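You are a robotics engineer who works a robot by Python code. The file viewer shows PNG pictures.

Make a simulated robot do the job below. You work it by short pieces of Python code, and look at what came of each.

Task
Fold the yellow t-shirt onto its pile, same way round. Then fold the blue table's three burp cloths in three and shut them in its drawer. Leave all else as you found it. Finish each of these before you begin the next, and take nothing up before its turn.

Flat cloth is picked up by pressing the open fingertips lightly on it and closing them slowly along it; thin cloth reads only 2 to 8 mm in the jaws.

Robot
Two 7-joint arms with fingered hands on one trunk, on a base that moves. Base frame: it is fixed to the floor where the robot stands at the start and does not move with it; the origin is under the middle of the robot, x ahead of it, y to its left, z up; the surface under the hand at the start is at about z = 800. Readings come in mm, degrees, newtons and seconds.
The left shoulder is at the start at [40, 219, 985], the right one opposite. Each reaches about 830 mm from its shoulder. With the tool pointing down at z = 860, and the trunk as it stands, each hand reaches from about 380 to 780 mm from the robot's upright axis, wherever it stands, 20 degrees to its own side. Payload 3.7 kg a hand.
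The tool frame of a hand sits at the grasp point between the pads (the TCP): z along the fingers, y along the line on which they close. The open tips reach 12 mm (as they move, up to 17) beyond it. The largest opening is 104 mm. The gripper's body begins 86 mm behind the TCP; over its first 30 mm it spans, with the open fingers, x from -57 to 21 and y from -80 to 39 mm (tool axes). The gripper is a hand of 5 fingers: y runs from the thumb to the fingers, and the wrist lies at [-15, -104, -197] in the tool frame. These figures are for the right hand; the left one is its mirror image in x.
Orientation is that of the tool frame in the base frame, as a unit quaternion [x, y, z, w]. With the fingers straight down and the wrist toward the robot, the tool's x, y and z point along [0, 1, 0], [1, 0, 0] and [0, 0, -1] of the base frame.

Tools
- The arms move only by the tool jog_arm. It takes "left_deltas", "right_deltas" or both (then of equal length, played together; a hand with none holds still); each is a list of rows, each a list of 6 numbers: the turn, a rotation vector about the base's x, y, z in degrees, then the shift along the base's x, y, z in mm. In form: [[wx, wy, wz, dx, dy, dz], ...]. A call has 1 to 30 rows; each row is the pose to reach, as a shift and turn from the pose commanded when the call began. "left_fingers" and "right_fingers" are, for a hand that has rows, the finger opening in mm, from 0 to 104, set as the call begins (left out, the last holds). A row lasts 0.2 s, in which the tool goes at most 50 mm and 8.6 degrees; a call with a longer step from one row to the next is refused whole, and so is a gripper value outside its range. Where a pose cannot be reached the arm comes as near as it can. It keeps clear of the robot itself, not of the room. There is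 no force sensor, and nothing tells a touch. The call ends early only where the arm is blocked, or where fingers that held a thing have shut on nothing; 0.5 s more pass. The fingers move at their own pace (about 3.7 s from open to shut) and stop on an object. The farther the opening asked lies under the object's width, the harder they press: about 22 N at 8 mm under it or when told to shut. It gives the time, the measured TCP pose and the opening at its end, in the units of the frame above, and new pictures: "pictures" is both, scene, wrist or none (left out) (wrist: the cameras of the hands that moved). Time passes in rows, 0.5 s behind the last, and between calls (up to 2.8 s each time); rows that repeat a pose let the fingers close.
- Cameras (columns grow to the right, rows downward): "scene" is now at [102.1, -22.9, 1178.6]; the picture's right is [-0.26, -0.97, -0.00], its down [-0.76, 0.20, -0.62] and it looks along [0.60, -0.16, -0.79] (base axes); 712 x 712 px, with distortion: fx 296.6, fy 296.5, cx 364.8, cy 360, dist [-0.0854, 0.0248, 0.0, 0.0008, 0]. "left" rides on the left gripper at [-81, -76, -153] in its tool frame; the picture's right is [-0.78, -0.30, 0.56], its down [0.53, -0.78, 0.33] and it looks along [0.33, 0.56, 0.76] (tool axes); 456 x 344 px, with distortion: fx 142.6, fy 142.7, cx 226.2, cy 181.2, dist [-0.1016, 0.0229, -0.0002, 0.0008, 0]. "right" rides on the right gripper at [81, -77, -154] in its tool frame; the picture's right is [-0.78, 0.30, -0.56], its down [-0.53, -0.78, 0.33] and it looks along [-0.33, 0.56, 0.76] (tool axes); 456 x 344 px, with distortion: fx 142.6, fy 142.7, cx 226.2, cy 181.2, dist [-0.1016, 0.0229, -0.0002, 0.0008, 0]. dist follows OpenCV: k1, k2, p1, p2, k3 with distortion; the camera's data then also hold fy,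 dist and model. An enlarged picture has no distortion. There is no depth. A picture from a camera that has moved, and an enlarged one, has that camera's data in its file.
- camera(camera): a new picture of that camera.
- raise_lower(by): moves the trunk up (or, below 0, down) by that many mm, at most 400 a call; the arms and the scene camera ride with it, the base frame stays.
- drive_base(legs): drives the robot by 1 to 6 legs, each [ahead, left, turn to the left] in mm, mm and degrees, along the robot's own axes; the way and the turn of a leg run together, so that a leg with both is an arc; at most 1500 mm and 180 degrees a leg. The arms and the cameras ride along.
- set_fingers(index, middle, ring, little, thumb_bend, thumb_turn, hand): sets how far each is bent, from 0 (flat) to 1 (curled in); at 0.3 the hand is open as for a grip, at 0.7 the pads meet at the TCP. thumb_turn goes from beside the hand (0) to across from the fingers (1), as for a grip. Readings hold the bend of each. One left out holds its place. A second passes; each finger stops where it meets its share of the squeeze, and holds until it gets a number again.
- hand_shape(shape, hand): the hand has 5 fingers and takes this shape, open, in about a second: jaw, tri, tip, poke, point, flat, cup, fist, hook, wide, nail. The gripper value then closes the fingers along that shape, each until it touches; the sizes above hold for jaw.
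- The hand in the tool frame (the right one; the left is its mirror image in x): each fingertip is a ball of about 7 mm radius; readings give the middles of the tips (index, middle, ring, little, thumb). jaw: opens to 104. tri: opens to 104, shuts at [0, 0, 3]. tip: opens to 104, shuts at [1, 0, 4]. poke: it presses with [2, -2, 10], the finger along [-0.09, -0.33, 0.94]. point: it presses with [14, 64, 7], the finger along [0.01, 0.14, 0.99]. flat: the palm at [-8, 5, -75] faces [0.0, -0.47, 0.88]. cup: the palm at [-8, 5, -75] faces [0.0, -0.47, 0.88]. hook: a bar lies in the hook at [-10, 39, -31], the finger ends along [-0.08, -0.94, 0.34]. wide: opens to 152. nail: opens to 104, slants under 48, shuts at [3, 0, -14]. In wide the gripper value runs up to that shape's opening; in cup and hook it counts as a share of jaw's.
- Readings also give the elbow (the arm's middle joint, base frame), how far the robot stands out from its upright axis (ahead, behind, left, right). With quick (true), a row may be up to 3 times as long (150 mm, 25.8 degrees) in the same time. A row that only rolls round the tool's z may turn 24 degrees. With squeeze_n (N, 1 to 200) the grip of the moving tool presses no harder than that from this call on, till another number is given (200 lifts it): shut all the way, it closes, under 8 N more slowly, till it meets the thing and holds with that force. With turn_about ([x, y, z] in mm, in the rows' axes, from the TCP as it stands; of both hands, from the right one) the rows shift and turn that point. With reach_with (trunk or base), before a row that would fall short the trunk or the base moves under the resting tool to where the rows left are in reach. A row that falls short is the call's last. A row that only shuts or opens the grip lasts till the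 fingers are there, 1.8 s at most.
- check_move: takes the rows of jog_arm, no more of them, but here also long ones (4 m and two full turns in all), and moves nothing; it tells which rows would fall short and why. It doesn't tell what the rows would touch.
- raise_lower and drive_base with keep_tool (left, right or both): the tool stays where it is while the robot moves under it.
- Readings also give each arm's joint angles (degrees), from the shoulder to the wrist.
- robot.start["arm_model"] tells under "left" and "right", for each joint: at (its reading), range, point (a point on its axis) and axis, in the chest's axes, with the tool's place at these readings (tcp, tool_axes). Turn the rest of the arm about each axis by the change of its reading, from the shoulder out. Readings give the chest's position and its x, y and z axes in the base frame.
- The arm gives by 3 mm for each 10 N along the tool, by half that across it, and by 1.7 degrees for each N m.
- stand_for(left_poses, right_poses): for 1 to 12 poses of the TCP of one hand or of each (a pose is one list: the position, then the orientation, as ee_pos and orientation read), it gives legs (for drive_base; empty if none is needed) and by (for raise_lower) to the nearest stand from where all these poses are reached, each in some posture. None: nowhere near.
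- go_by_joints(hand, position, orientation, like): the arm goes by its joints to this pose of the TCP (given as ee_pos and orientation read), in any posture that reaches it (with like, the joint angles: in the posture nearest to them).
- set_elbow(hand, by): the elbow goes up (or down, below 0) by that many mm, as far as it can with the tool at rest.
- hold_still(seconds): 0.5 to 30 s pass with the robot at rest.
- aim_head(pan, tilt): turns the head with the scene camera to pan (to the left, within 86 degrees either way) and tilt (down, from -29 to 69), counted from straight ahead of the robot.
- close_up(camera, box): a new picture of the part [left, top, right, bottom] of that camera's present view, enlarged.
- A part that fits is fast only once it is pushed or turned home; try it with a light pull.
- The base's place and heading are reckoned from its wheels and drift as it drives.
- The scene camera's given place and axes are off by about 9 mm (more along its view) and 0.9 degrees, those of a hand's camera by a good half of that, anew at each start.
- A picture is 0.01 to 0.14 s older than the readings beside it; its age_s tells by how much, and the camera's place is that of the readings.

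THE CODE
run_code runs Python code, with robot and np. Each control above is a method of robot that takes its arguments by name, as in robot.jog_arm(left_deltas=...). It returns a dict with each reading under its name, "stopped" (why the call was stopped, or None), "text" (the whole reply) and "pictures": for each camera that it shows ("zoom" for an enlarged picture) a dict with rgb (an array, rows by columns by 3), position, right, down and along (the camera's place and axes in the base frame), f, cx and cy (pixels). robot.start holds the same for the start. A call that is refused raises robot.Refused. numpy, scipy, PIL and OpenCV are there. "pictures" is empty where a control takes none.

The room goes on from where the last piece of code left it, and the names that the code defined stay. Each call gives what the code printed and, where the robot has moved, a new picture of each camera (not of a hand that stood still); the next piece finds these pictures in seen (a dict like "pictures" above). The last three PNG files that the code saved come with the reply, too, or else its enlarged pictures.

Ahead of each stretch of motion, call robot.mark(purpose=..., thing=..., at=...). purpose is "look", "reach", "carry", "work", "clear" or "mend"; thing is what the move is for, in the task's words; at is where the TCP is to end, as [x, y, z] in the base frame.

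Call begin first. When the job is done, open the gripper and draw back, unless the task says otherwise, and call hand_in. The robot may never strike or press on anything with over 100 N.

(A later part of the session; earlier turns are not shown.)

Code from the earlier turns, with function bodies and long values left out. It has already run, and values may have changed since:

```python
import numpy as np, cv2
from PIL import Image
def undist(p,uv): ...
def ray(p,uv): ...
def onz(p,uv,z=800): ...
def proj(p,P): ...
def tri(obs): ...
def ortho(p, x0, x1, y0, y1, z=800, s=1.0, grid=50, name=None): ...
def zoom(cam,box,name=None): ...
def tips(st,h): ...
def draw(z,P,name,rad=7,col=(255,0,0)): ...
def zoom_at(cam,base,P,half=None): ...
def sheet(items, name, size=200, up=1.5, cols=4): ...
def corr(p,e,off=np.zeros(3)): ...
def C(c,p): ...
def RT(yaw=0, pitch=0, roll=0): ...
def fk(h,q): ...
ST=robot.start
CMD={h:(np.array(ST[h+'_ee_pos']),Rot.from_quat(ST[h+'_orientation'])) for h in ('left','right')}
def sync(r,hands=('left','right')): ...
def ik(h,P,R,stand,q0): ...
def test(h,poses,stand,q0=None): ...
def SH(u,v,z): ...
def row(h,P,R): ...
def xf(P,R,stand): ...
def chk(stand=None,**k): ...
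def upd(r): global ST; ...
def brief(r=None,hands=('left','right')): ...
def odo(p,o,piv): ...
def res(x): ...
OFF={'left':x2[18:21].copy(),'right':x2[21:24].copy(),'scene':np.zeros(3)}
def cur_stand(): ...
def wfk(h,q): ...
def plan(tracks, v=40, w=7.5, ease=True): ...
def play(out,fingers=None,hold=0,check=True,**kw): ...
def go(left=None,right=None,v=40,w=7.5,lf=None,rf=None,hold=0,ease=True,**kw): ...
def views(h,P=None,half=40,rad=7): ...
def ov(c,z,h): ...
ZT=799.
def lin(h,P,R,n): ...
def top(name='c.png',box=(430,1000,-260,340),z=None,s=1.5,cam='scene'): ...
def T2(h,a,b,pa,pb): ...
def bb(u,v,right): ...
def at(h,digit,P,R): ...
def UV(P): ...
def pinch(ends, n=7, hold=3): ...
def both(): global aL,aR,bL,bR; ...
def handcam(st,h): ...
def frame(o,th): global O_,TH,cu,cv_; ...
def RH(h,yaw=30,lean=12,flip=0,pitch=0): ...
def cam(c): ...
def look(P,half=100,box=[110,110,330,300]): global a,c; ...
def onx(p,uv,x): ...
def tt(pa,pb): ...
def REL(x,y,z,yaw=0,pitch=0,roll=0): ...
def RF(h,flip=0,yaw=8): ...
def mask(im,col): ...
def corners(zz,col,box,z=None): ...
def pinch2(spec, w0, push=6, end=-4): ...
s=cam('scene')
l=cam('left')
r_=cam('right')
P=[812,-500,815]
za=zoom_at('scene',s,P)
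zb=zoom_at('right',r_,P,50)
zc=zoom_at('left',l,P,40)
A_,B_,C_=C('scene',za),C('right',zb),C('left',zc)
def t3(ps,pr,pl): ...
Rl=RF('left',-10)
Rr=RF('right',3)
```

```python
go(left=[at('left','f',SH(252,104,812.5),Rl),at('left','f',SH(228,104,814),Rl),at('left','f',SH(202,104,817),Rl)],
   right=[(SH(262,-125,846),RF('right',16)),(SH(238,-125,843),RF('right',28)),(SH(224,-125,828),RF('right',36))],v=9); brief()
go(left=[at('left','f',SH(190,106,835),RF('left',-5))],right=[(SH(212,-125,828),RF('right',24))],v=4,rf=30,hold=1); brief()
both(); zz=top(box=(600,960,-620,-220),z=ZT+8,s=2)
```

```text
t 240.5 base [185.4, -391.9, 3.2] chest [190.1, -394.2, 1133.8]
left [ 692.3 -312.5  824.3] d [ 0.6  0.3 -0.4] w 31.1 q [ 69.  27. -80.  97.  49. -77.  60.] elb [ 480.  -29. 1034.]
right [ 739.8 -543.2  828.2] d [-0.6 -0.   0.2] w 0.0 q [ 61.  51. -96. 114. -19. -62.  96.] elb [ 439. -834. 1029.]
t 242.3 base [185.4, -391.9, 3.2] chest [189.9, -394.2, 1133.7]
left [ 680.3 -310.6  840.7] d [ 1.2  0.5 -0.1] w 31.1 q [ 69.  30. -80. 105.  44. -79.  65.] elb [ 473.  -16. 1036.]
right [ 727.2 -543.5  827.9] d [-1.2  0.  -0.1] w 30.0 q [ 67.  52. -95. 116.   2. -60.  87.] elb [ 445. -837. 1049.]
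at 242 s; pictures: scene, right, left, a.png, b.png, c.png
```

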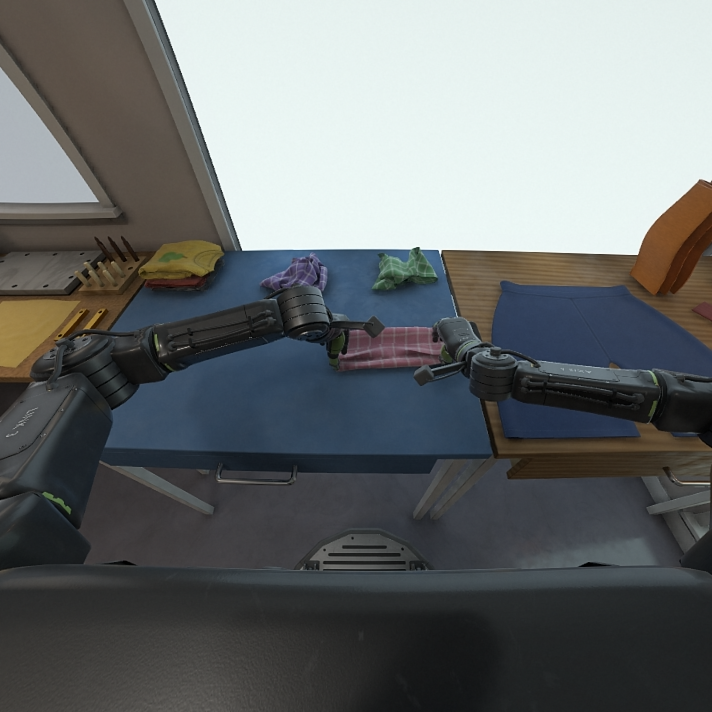

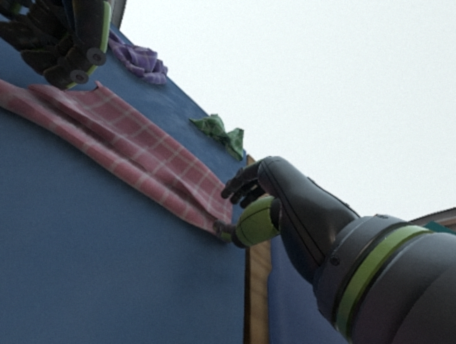

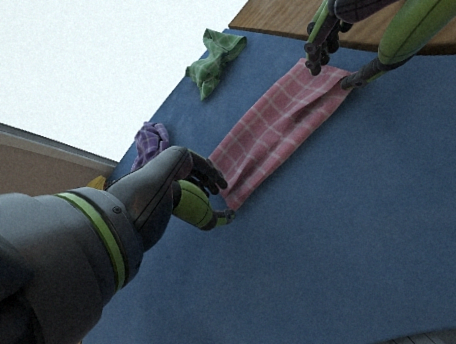

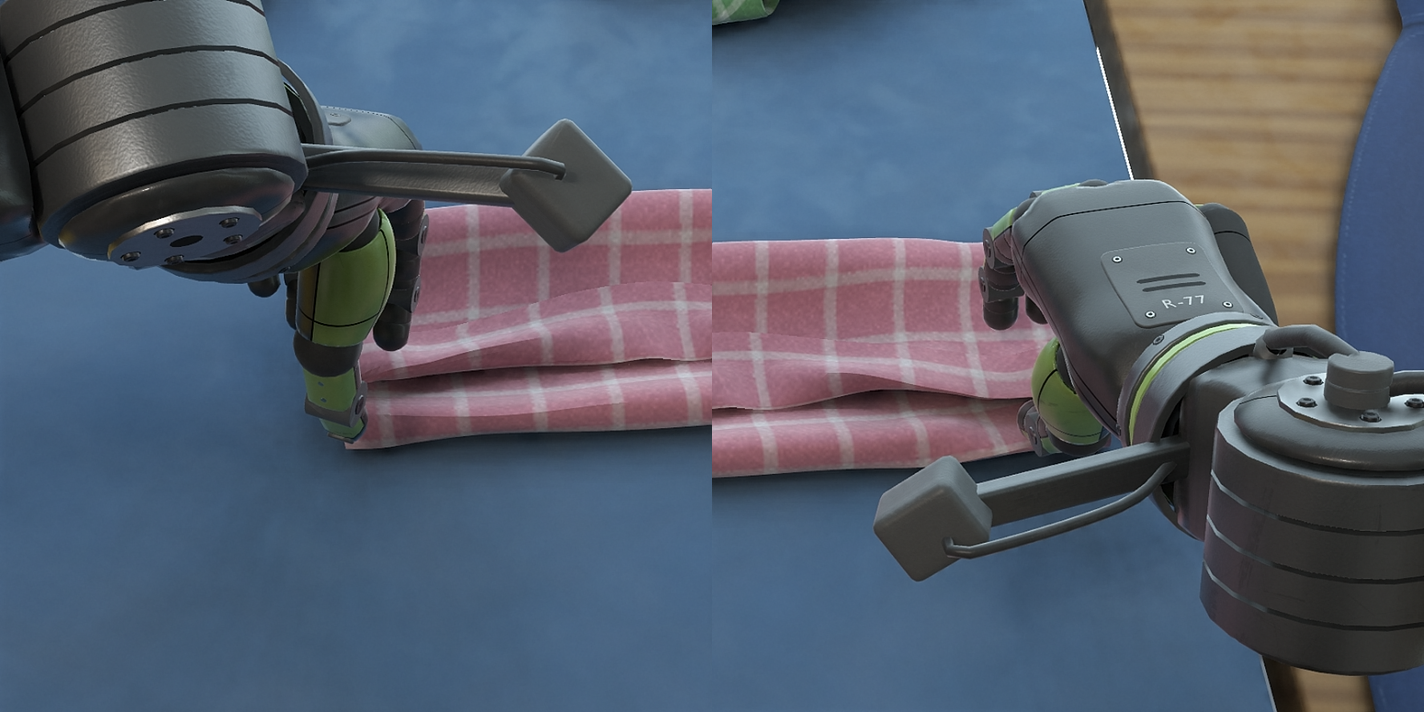

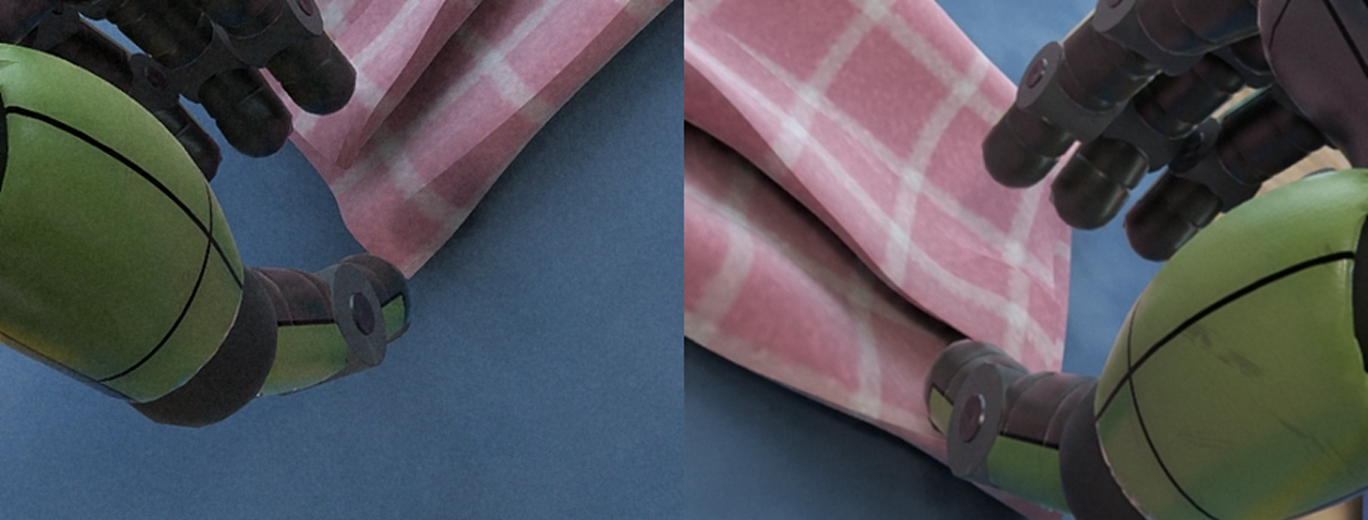

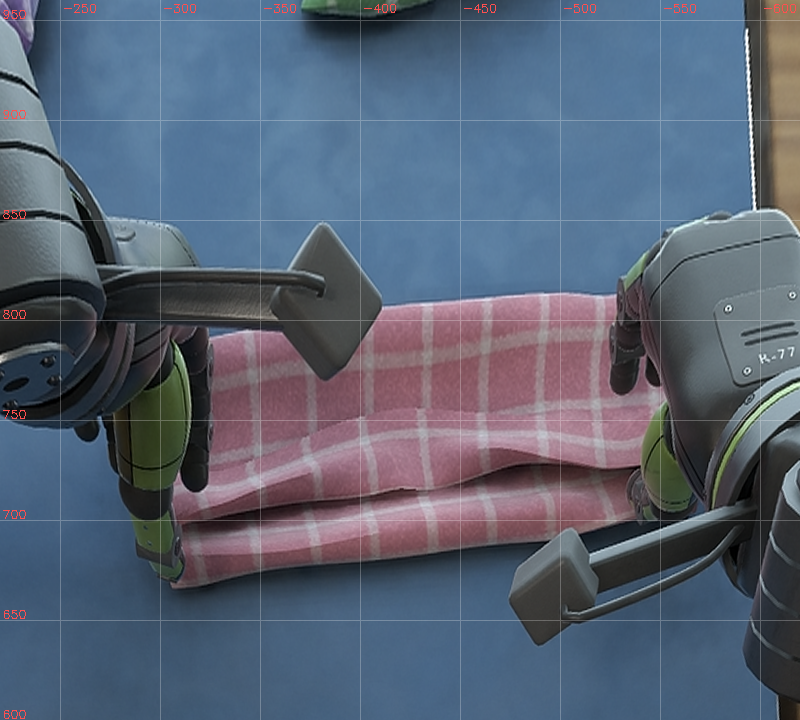

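```python
go(left=[(SH(222,100,842),RF('left',1))],right=[(SH(222,-122,842),RF('right',10)),(SH(242,-118,842),RF('right',1))][1:],lf=8,rf=8,v=7,w=4); brief()
both(); zz=top(box=(620,860,-600,-260),z=ZT+9,s=2.8)
for h in('left','right'): print(h,UV(tips(ST,h)+OFF[h]))
```

```text
t 244.5 base [185.4, -391.9, 3.2] chest [190.2, -394.2, 1132.6]
left [ 733.1 -318.3  841.2] d [ 1.   0.  -0.8] w 8.0 q [ 70.  26. -80.  96.  38. -73.  62.] elb [ 483.  -35. 1034.]
right [ 757.4 -535.6  842.3] d [-0.8  0.1  0.3] w 8.0 q [ 82.  44. -96. 100.  48. -58.  63.] elb [ 488. -805. 1097.]
left [[232.   90.7 837.5]
 [234.5 107.3 836.7]
 [237.9 123.7 841.3]
 [240.6 138.6 853.3]
 [211.7  99.7 837.7]]
right [[ 251.1 -104.9  837.3]
 [ 254.  -121.9  837.7]
 [ 255.8 -138.1  841.5]
 [ 260.6 -153.6  855. ]
 [ 230.1 -115.1  839.3]]
at 245 s; pictures: scene, right, left, a.png, b.png, c.png
```

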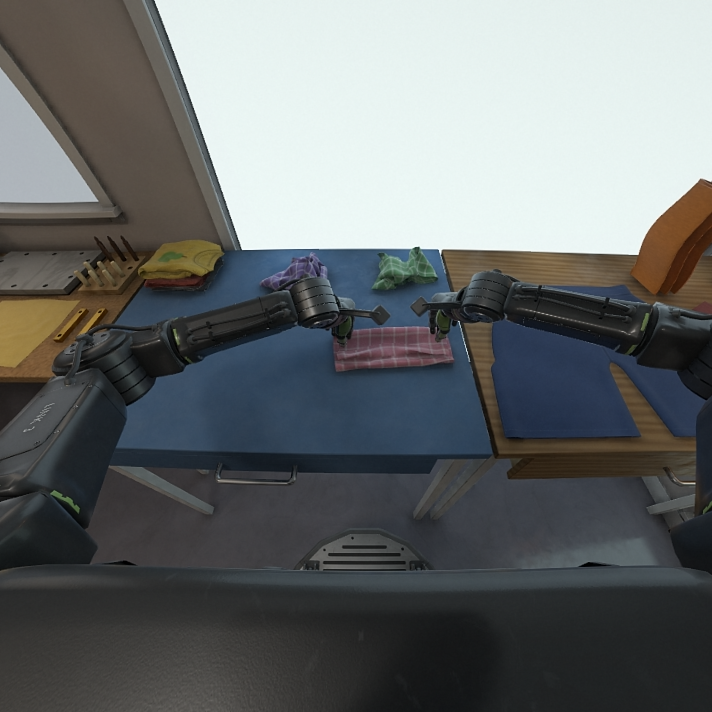

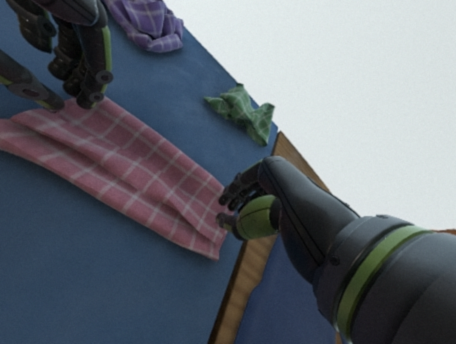

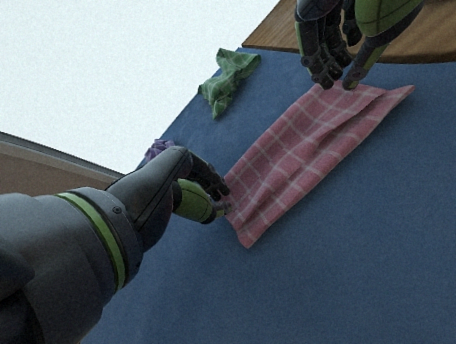

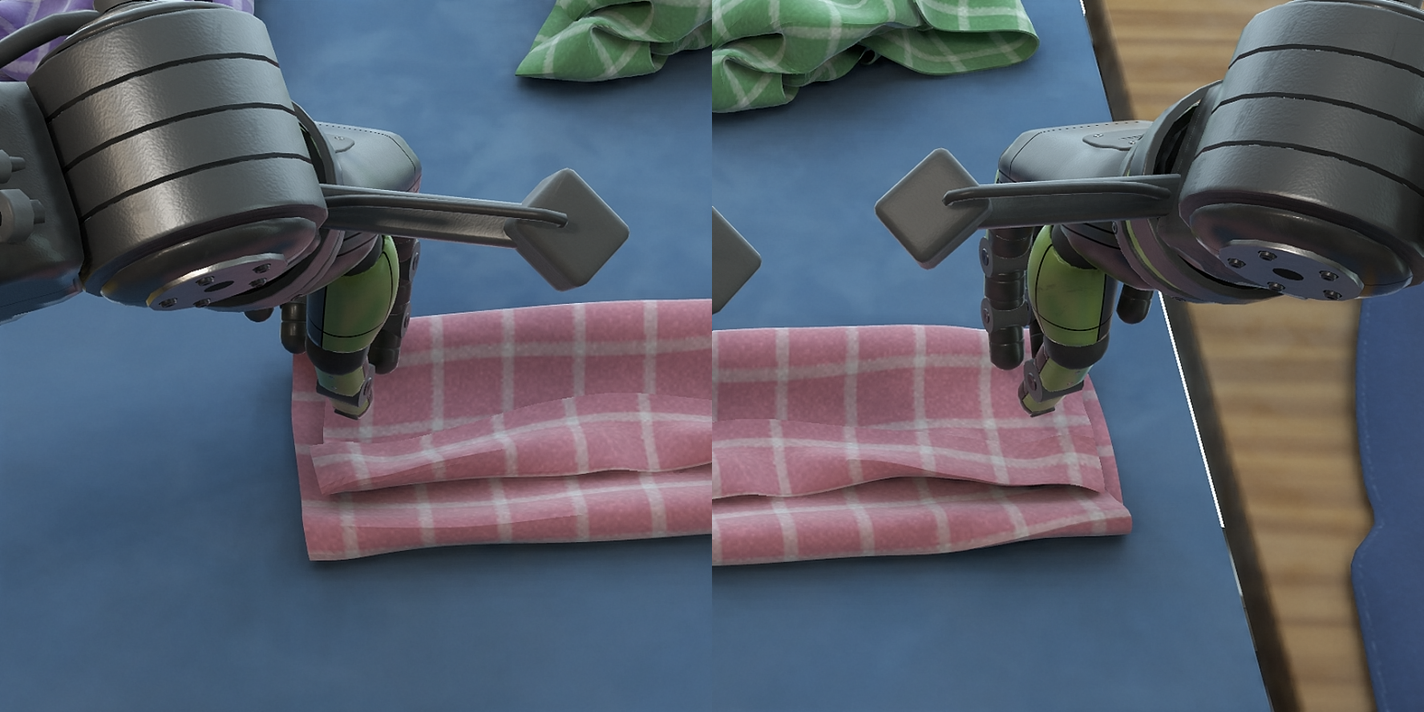

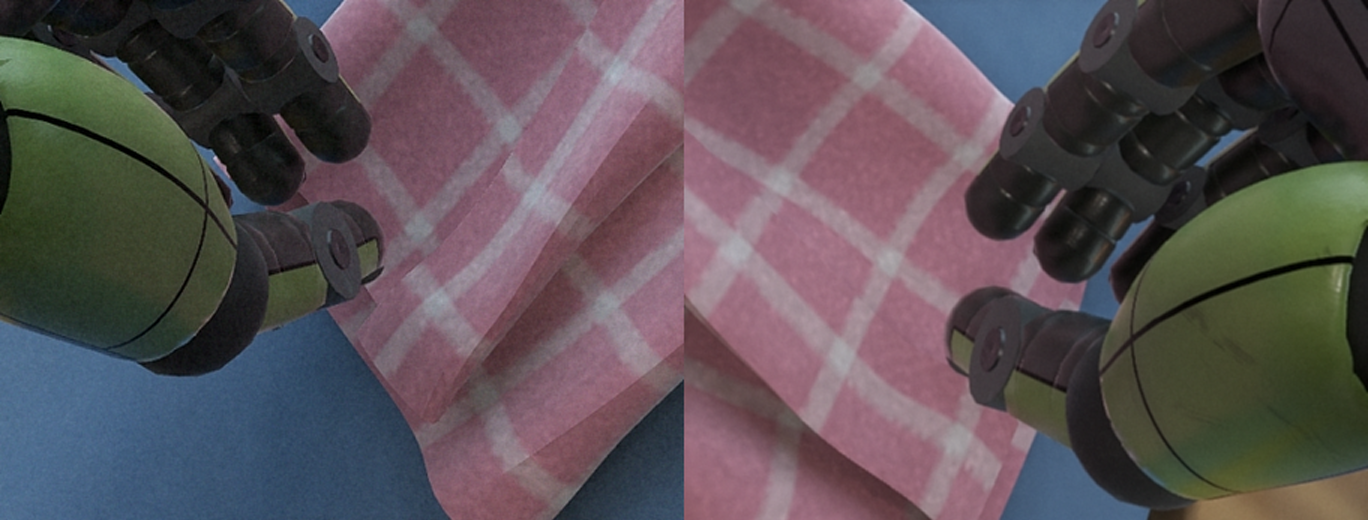

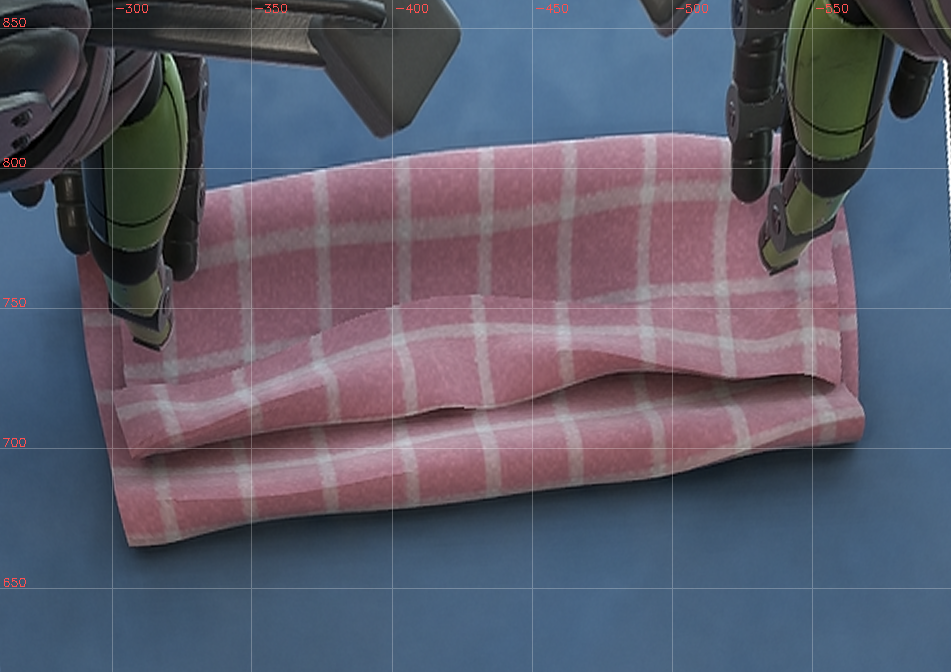

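```python
brief()
zz=top('c.png',box=(560,1200,-640,60),z=800)
both()
```

```text
t 244.5 base [185.4, -391.9, 3.2] chest [190.2, -394.2, 1132.6]
left [ 733.1 -318.3  841.2] d [ 1.   0.  -0.8] w 8.0 q [ 70.  26. -80.  96.  38. -73.  62.] elb [ 483.  -35. 1034.]
right [ 757.4 -535.6  842.3] d [-0.8  0.1  0.3] w 8.0 q [ 82.  44. -96. 100.  48. -58.  63.] elb [ 488. -805. 1097.]
at 245 s; pictures: c.png, a.png, b.png
```

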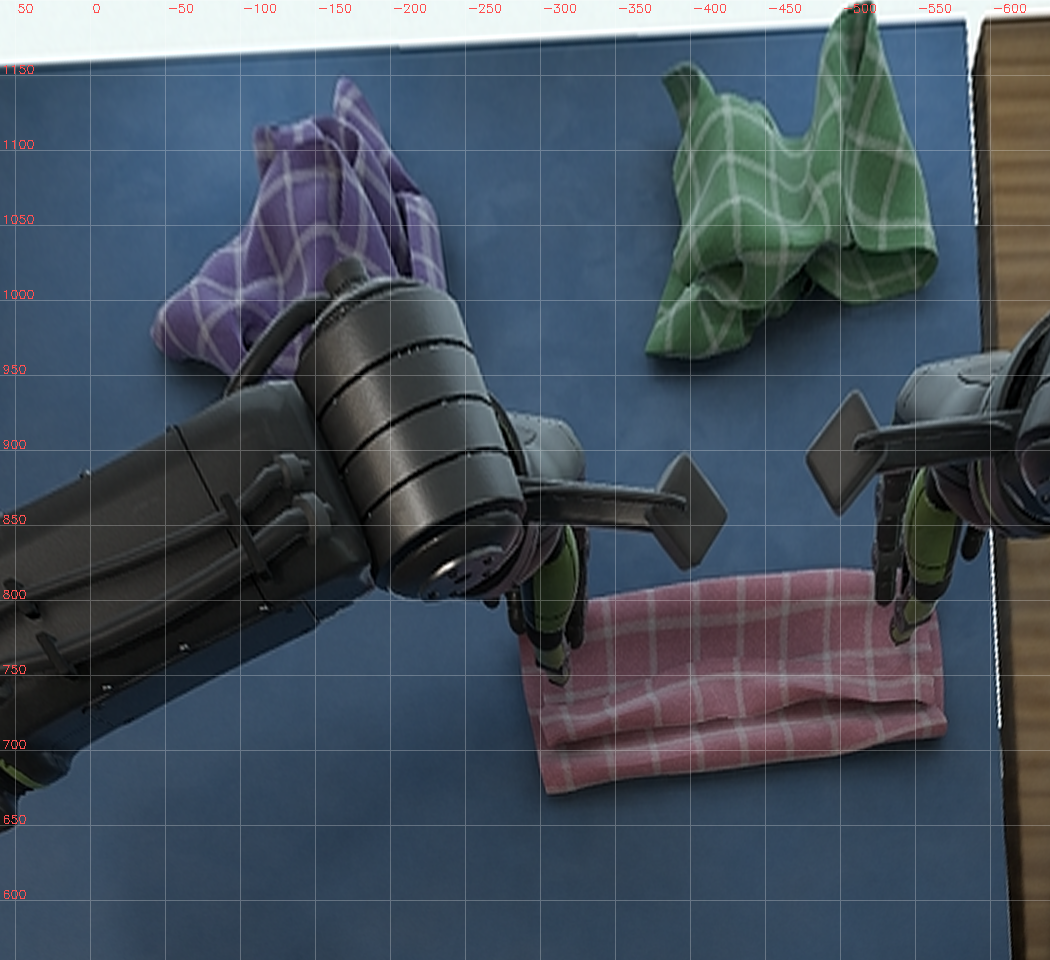

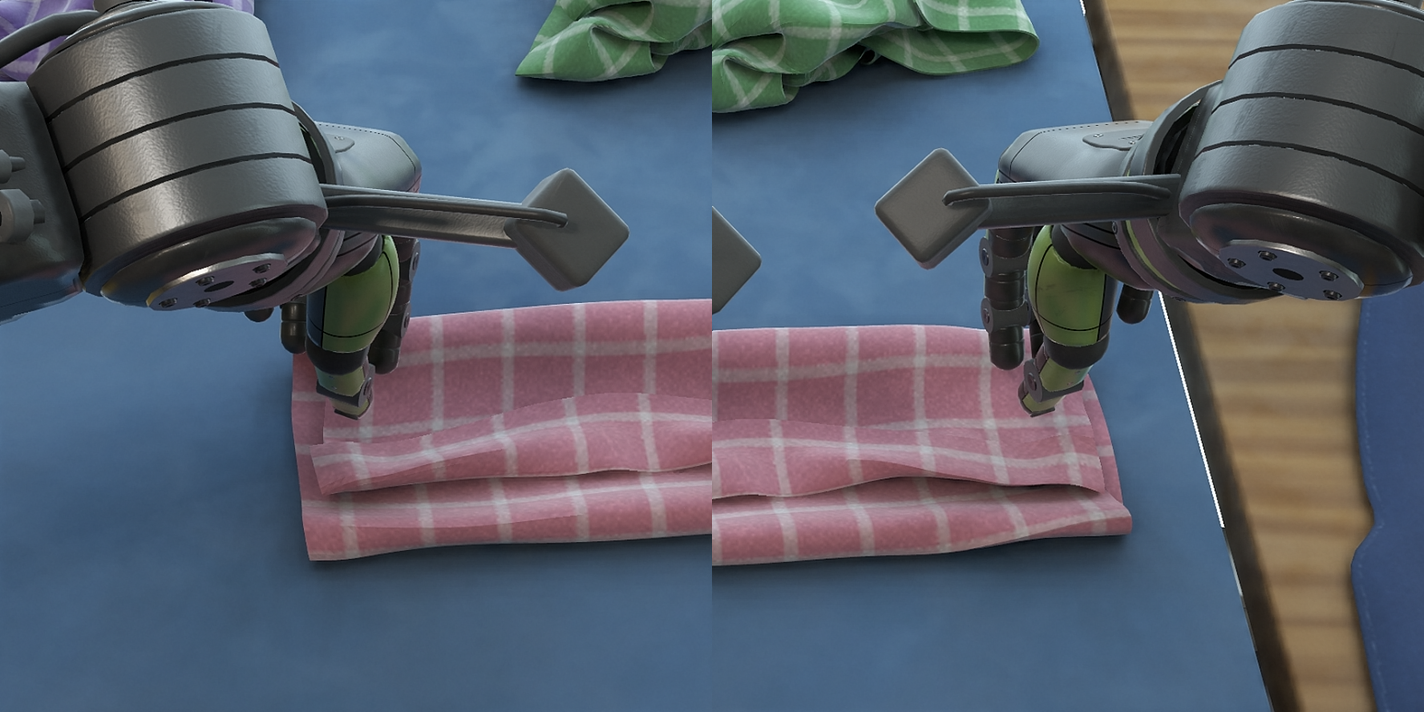

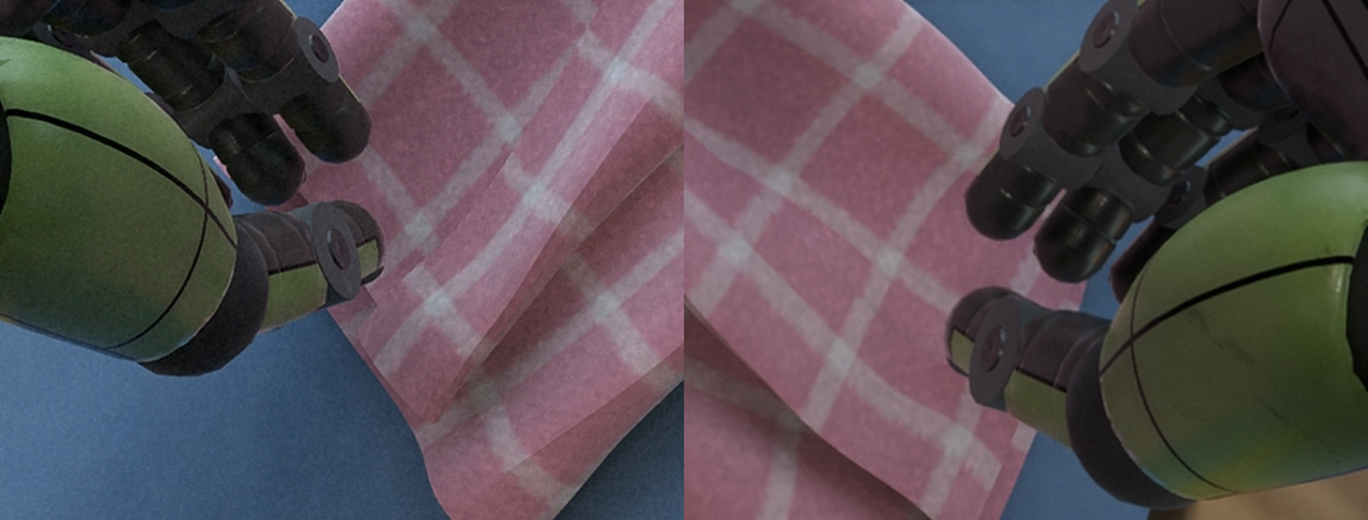

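```python
for h in ['left','right']: print(h,np.round(tips(ST,h),1))
print(ST.keys())
print(ST['text'] if 'text' in ST else '')
```

```text
left [[ 743.4 -325.4  837.5]
 [ 745.4 -308.7  836.7]
 [ 748.3 -292.2  841.3]
 [ 750.7 -277.3  853.3]
 [ 722.8 -317.   837.7]]
right [[ 767.  -527.4  837.3]
 [ 770.3 -544.3  837.7]
 [ 772.6 -560.4  841.5]
 [ 777.8 -575.8  855. ]
 [ 746.2 -538.1  839.3]]
dict_keys(['stopped', 'text', 'time_s', 'left_ee_pos', 'left_orientation', 'left_grip_width', 'left_shape', 'left_bend', 'left_fingertips', 'left_joint angles', 'left_elbow', 'right_ee_pos', 'right_orientation', 'right_grip_width', 'right_shape', 'right_bend', 'right_fingertips', 'right_joint angles', 'right_elbow', "left joints allow a turn about the tool's z of", "right joints allow a turn about the tool's z of", 'trunk travel left (down, up)', 'robot x, y, heading', 'stands out', 'chest position', 'chest axes', 'head pan, tilt', 'pictures'])
time_s: 244.5
left_ee_pos: [733.1, -318.3, 841.2]
left_orientation: [0.747, 0.665, 0.009, 0.003]
left_grip_width: 8.0
left_shape: jaw
left_bend: [0.67, 0.67, 0.67, 0.67, 0.67, 1.0]
left_fingertips: [[-5.9, 11.0, 3.8], [10.9, 11.0, 4.8], [27.7, 12.1, 0.4], [42.9, 12.9, -11.5], [0.1, -10.4, 3.3]]
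left_joint angles: [69.5, 26.2, -80.3, 96.2, 38.3, -73.2, 62.5]
left_elbow: [483.0, -34.8, 1034.0]
right_ee_pos: [757.4, -535.6, 842.3]
right_orientation: [0.645, 0.764, 0.006, 0.007]
right_grip_width: 8.0
right_shape: jaw
right_bend: [0.68, 0.67, 0.67, 0.67, 0.67, 1.0]
right_fingertips: [[6.5, 10.7, 5.2], [-10.7, 11.2, 4.8], [-27.0, 10.8, 1.1], [-43.1, 13.6, -12.3], [-0.6, -11.5, 2.8]]
right_joint angles: [81.7, 44.5, -96.0, 99.8, 47.9, -57.7, 62.8]
right_elbow: [488.1, -805.0, 1096.8]
left joints allow a turn about the tool's z of: [130.0, -120.0]
right joints allow a turn about the tool's z of: [150.0, -130.0]
trunk travel left (down, up): [-371.0, 101.0]
robot x, y, heading: [185.4, -391.9, 3.2]
stands out: [610.0, 360.0, 400.0, 500.0]
chest position: [190.2, -394.2, 1132.6]
chest axes: [[0.9984, 0.056, -0.0026], [-0.056, 0.9984, 0.0006], [0.0026, -0.0005, 1.0]]
head pan, tilt: [0.0, 52.0]
at 245 s; pictures: none, as the robot has not moved
```

```python
PL,RL=CMD['left'];PR,RR=CMD['right']
dl=RL.apply([0,1,0]);dr=RR.apply([0,1,0]);print(dl,dr)
PL1=np.array([PL[0]-8,PL[1],813.5]);PR1=np.array([PR[0]-3,PR[1],812.0])
robot.mark(purpose='mend',thing='pink burp cloth',at=PL1.tolist())
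go(left=[(PL1,RL)],right=[(PR1,RR)],v=14)
brief()
both()
```

```text
[ 1.  -0.1  0. ] [1.  0.2 0. ]
t 246.5 base [185.4, -391.9, 3.2] chest [189.4, -394.1, 1132.5]
left [ 725.2 -317.6  814.2] d [1.1 0.7 0.7] w 10.1 q [ 67.  27. -83.  96.  35. -71.  65.] elb [ 479.  -34. 1023.]
right [ 754.6 -535.5  812.5] d [-0.6  0.2  0.5] w 8.4 q [ 78.  44. -96.  98.  44. -56.  65.] elb [ 488. -802. 1081.]
at 247 s; pictures: scene, right, left, a.png, b.png
```

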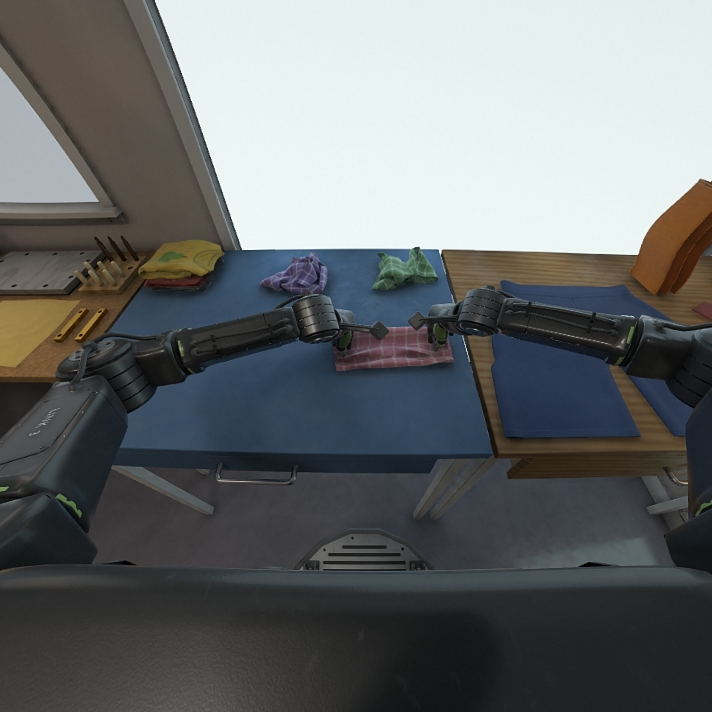

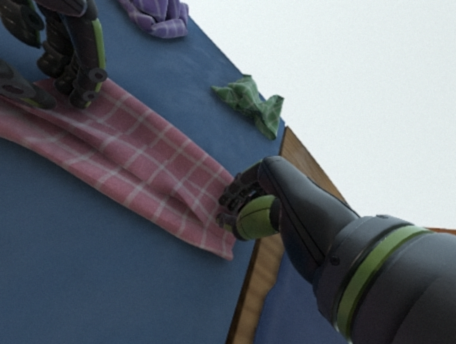

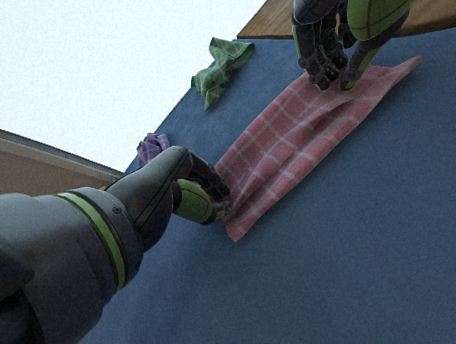

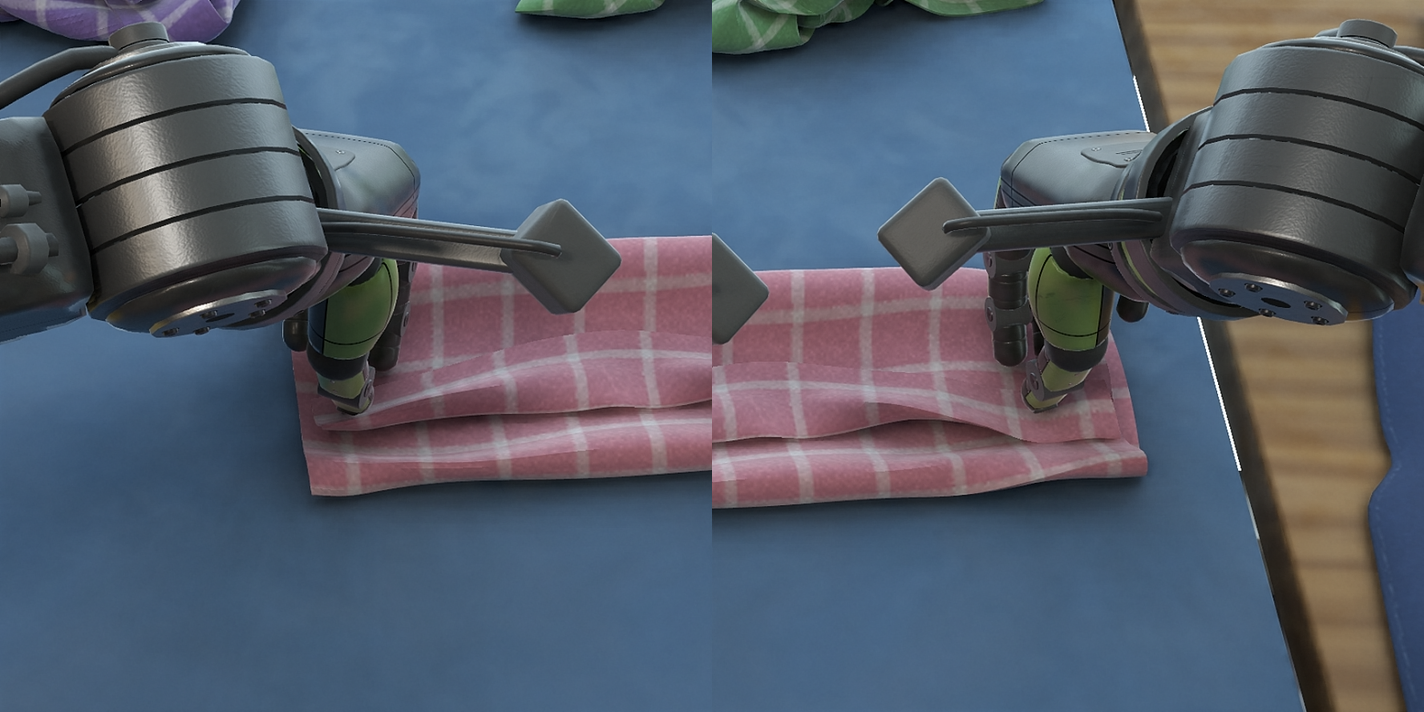

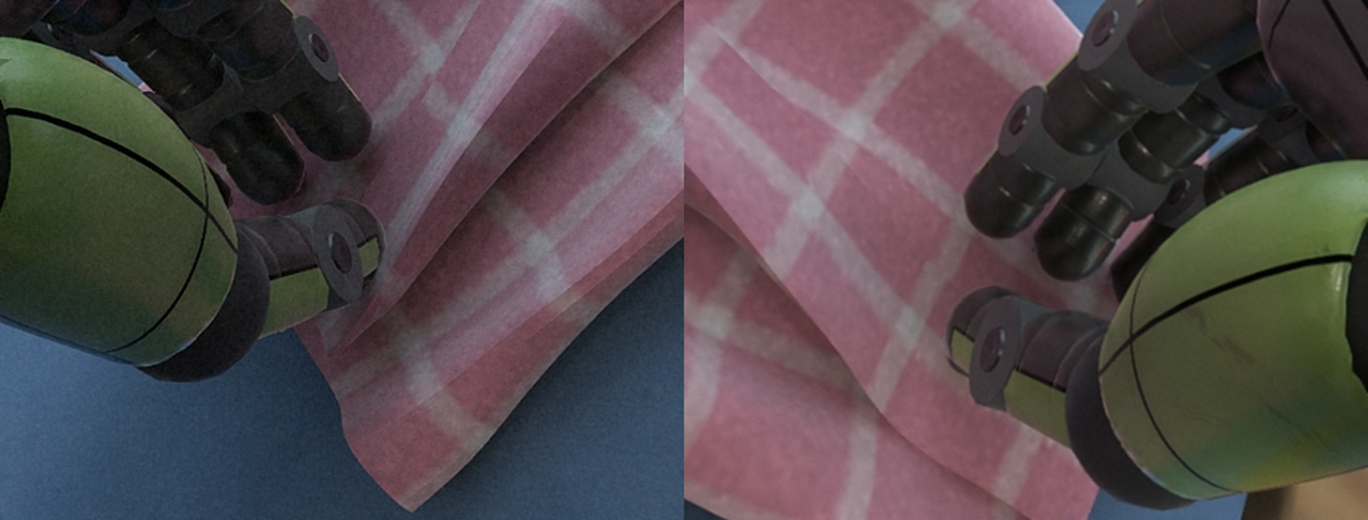

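```python
dl2=np.array([dl[0],dl[1],0]);dr2=np.array([dr[0],dr[1],0])
play({'left':lin('left',PL1-dl2*22-[0,0,0.7],RL,8),'right':lin('right',PR1-dr2*22-[0,0,0.7],RR,8)},{'left':52,'right':54},hold=1)
brief()
both()
```

```text
t 248.8 base [185.5, -391.9, 3.2] chest [189.5, -394.2, 1132.5]
left [ 703.9 -316.4  814.3] d [ 1.6 -0.5  1.5] w 35.7 q [ 66.  29. -82. 102.  34. -73.  67.] elb [ 471.  -23. 1019.]
right [ 733.3 -539.4  811.4] d [-0.2 -0.   0.1] w 17.8 q [ 77.  46. -96. 104.  41. -57.  67.] elb [ 478. -814. 1079.]
at 249 s; pictures: scene, right, left, a.png, b.png
```

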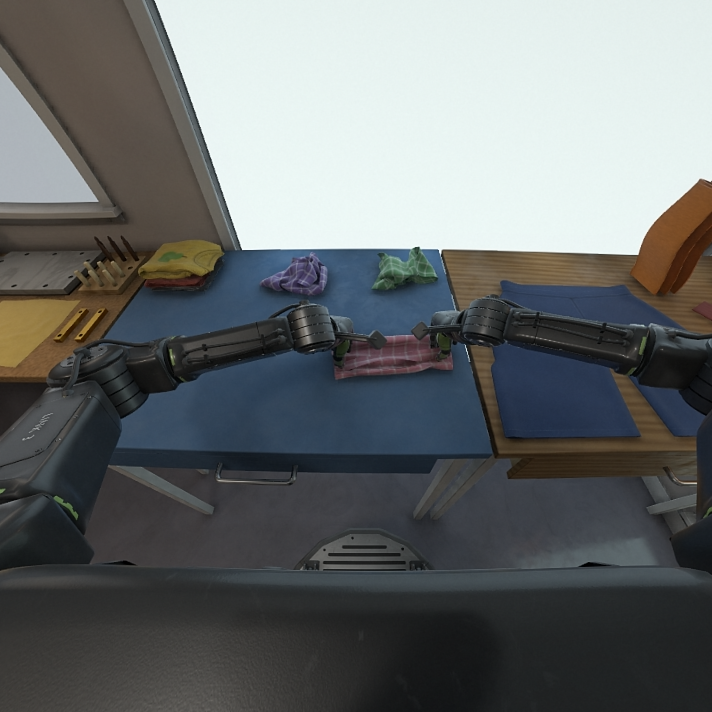

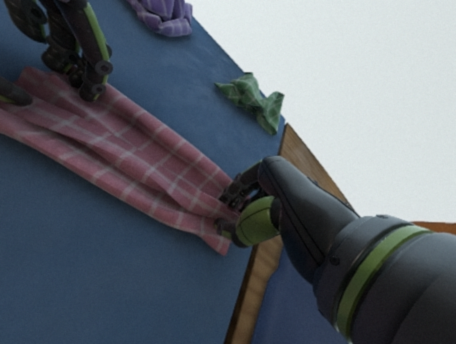

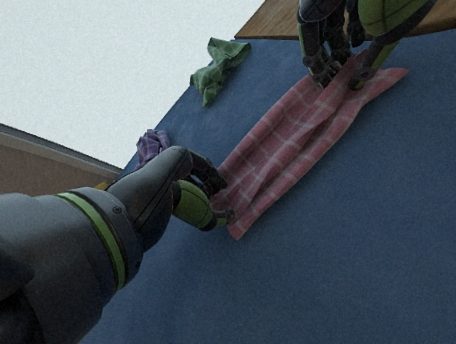

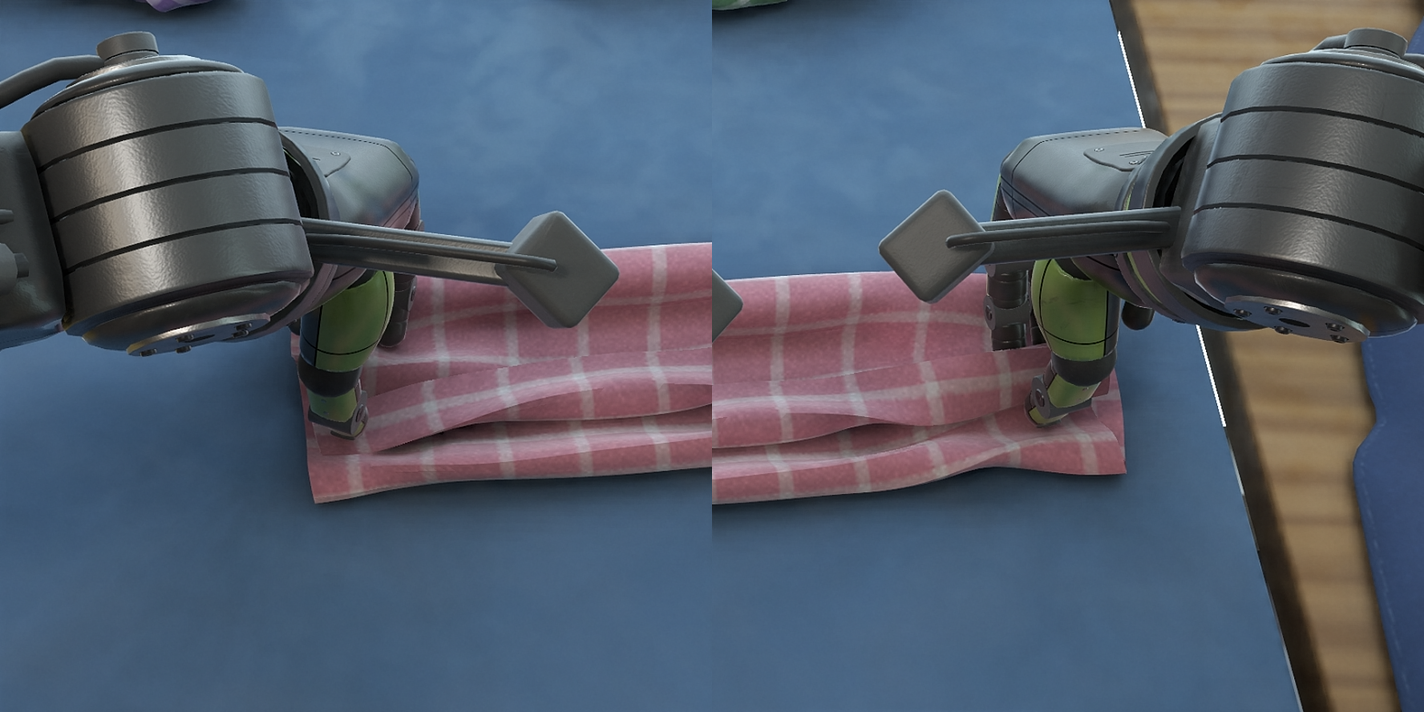

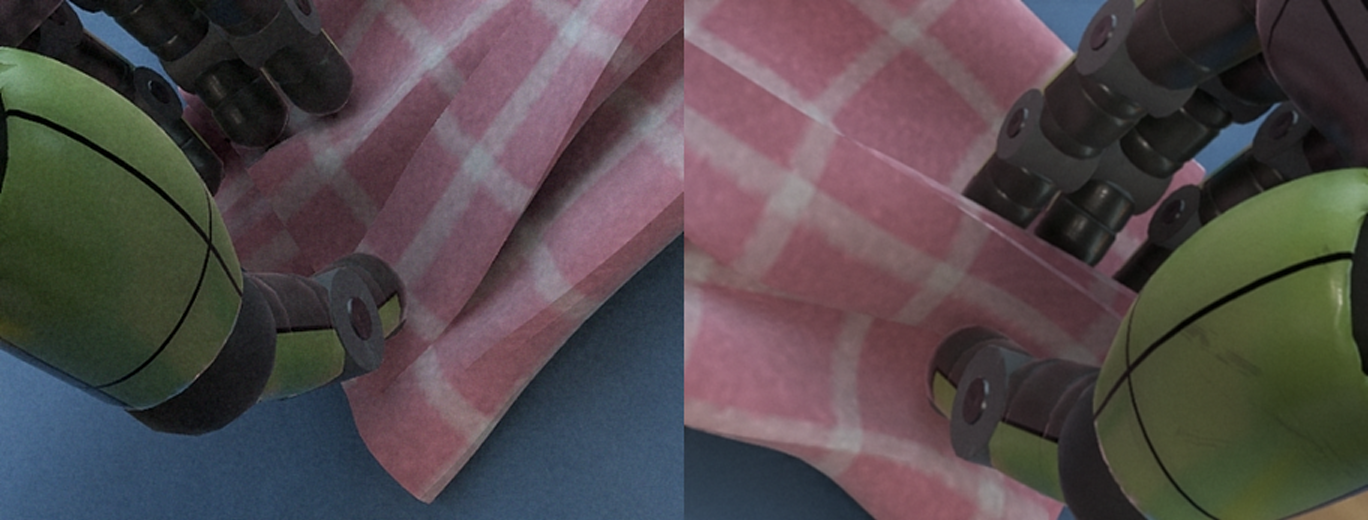

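```python
print(ST['text'])
r=robot.camera(camera='scene')
print(r['text'])
both()
```

```text
time_s: 248.8
left_ee_pos: [703.9, -316.4, 814.3]
left_orientation: [0.747, 0.665, 0.006, 0.007]
left_grip_width: 35.7
left_shape: jaw
left_bend: [0.58, 0.56, 0.61, 0.61, 0.57, 1.0]
left_fingertips: [[-6.4, 22.5, 4.2], [10.1, 24.9, 3.7], [27.6, 19.3, 0.6], [44.0, 21.9, -12.2], [0.2, -22.0, 2.1]]
left_joint angles: [66.0, 28.7, -82.5, 101.6, 33.9, -73.0, 67.2]
left_elbow: [471.2, -23.1, 1019.2]
right_ee_pos: [733.3, -539.4, 811.4]
right_orientation: [0.645, 0.764, 0.006, 0.008]
right_grip_width: 17.8
right_shape: jaw
right_bend: [0.67, 0.66, 0.7, 0.7, 0.59, 1.0]
right_fingertips: [[6.5, 10.7, 5.2], [-10.8, 13.0, 3.6], [-27.2, 7.1, 0.9], [-42.6, 8.7, -11.4], [0.2, -19.6, 2.3]]
right_joint angles: [77.0, 46.5, -96.4, 103.6, 41.4, -57.4, 67.2]
right_elbow: [478.2, -814.0, 1079.0]
left joints allow a turn about the tool's z of: [150.0, -150.0]
right joints allow a turn about the tool's z of: [140.0, -180.0]
trunk travel left (down, up): [-371.0, 101.0]
robot x, y, heading: [185.5, -391.9, 3.2]
stands out: [590.0, 360.0, 410.0, 500.0]
chest position: [189.5, -394.2, 1132.5]
chest axes: [[0.9984, 0.056, -0.0021], [-0.056, 0.9984, 0.0006], [0.0021, -0.0005, 1.0]]
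head pan, tilt: [0.0, 52.0]
taken
at 249 s; pictures: a.png, b.png
```

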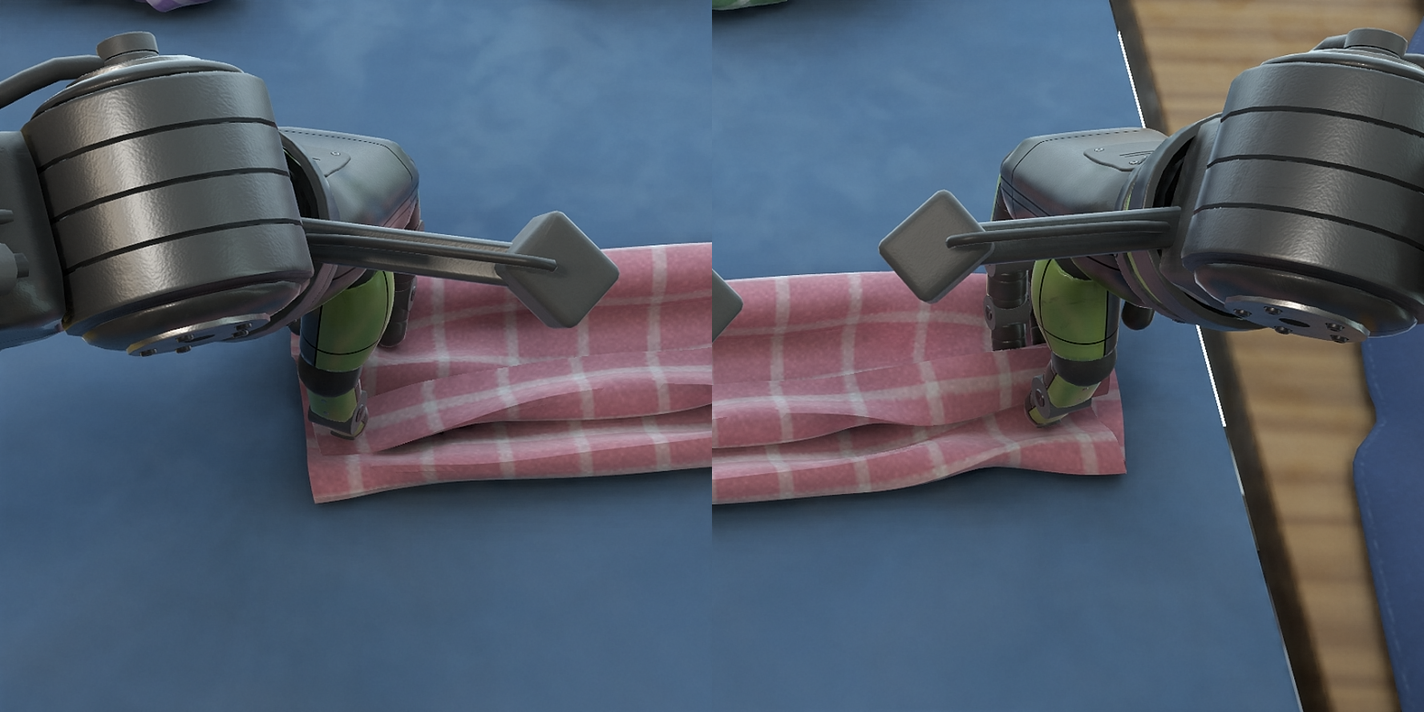

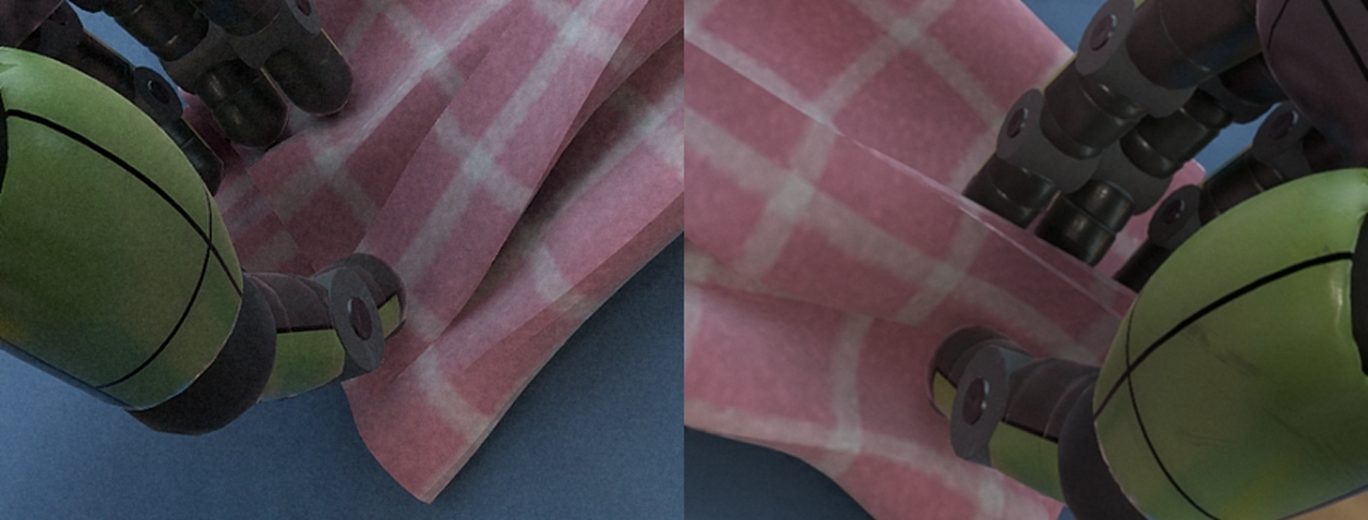

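```python
tp=tips(ST,'right'); F0=(tp[0]+tp[1])/2; print(F0)
def posef(P,R,w):  # pose from the middle of index and middle tips (told coordinates)
    return (np.array(P)-R.apply([-2.2 ,w/2+7,4.5]),R)
L=[]
for s,dz,fl in [(3,2,-3),(9,4,-7),(17,6,-11),(26,7,-14),(36,7,-15),(46,6,-15),(55,6,-15)]:
    R=RF('right',fl); L.append(posef(F0-dr2*s+[0,0,dz],R,18))
print([np.round(p,1) for p,_ in L])
play({'right':L},{'right':18})
brief()
both()
```

```text
[ 745.4 -539.5  807.2]
[array([ 726.6, -540.5,  814.6]), array([ 721.1, -541.5,  817.7]), array([ 713.7, -542.8,  820.7]), array([ 705.2, -544.3,  822.5]), array([ 695.5, -546. ,  822.8]), array([ 685.7, -547.7,  821.8]), array([ 676.8, -549.2,  821.8])]
t 250.8 base [185.4, -391.9, 3.2] chest [189.4, -394.3, 1132.3]
left [ 703.  -316.4  814.2] d [ 0.7 -0.5  1.4] w 34.6 q [ 66.  29. -82. 102.  34. -73.  67.] elb [ 471.  -23. 1018.]
right [ 676.4 -549.6  821.6] d [-0.4 -0.4 -0.2] w 17.4 q [ 82.  49. -97. 106.  63. -65.  58.] elb [ 474. -822. 1099.]
at 251 s; pictures: scene, right, a.png, b.png
```

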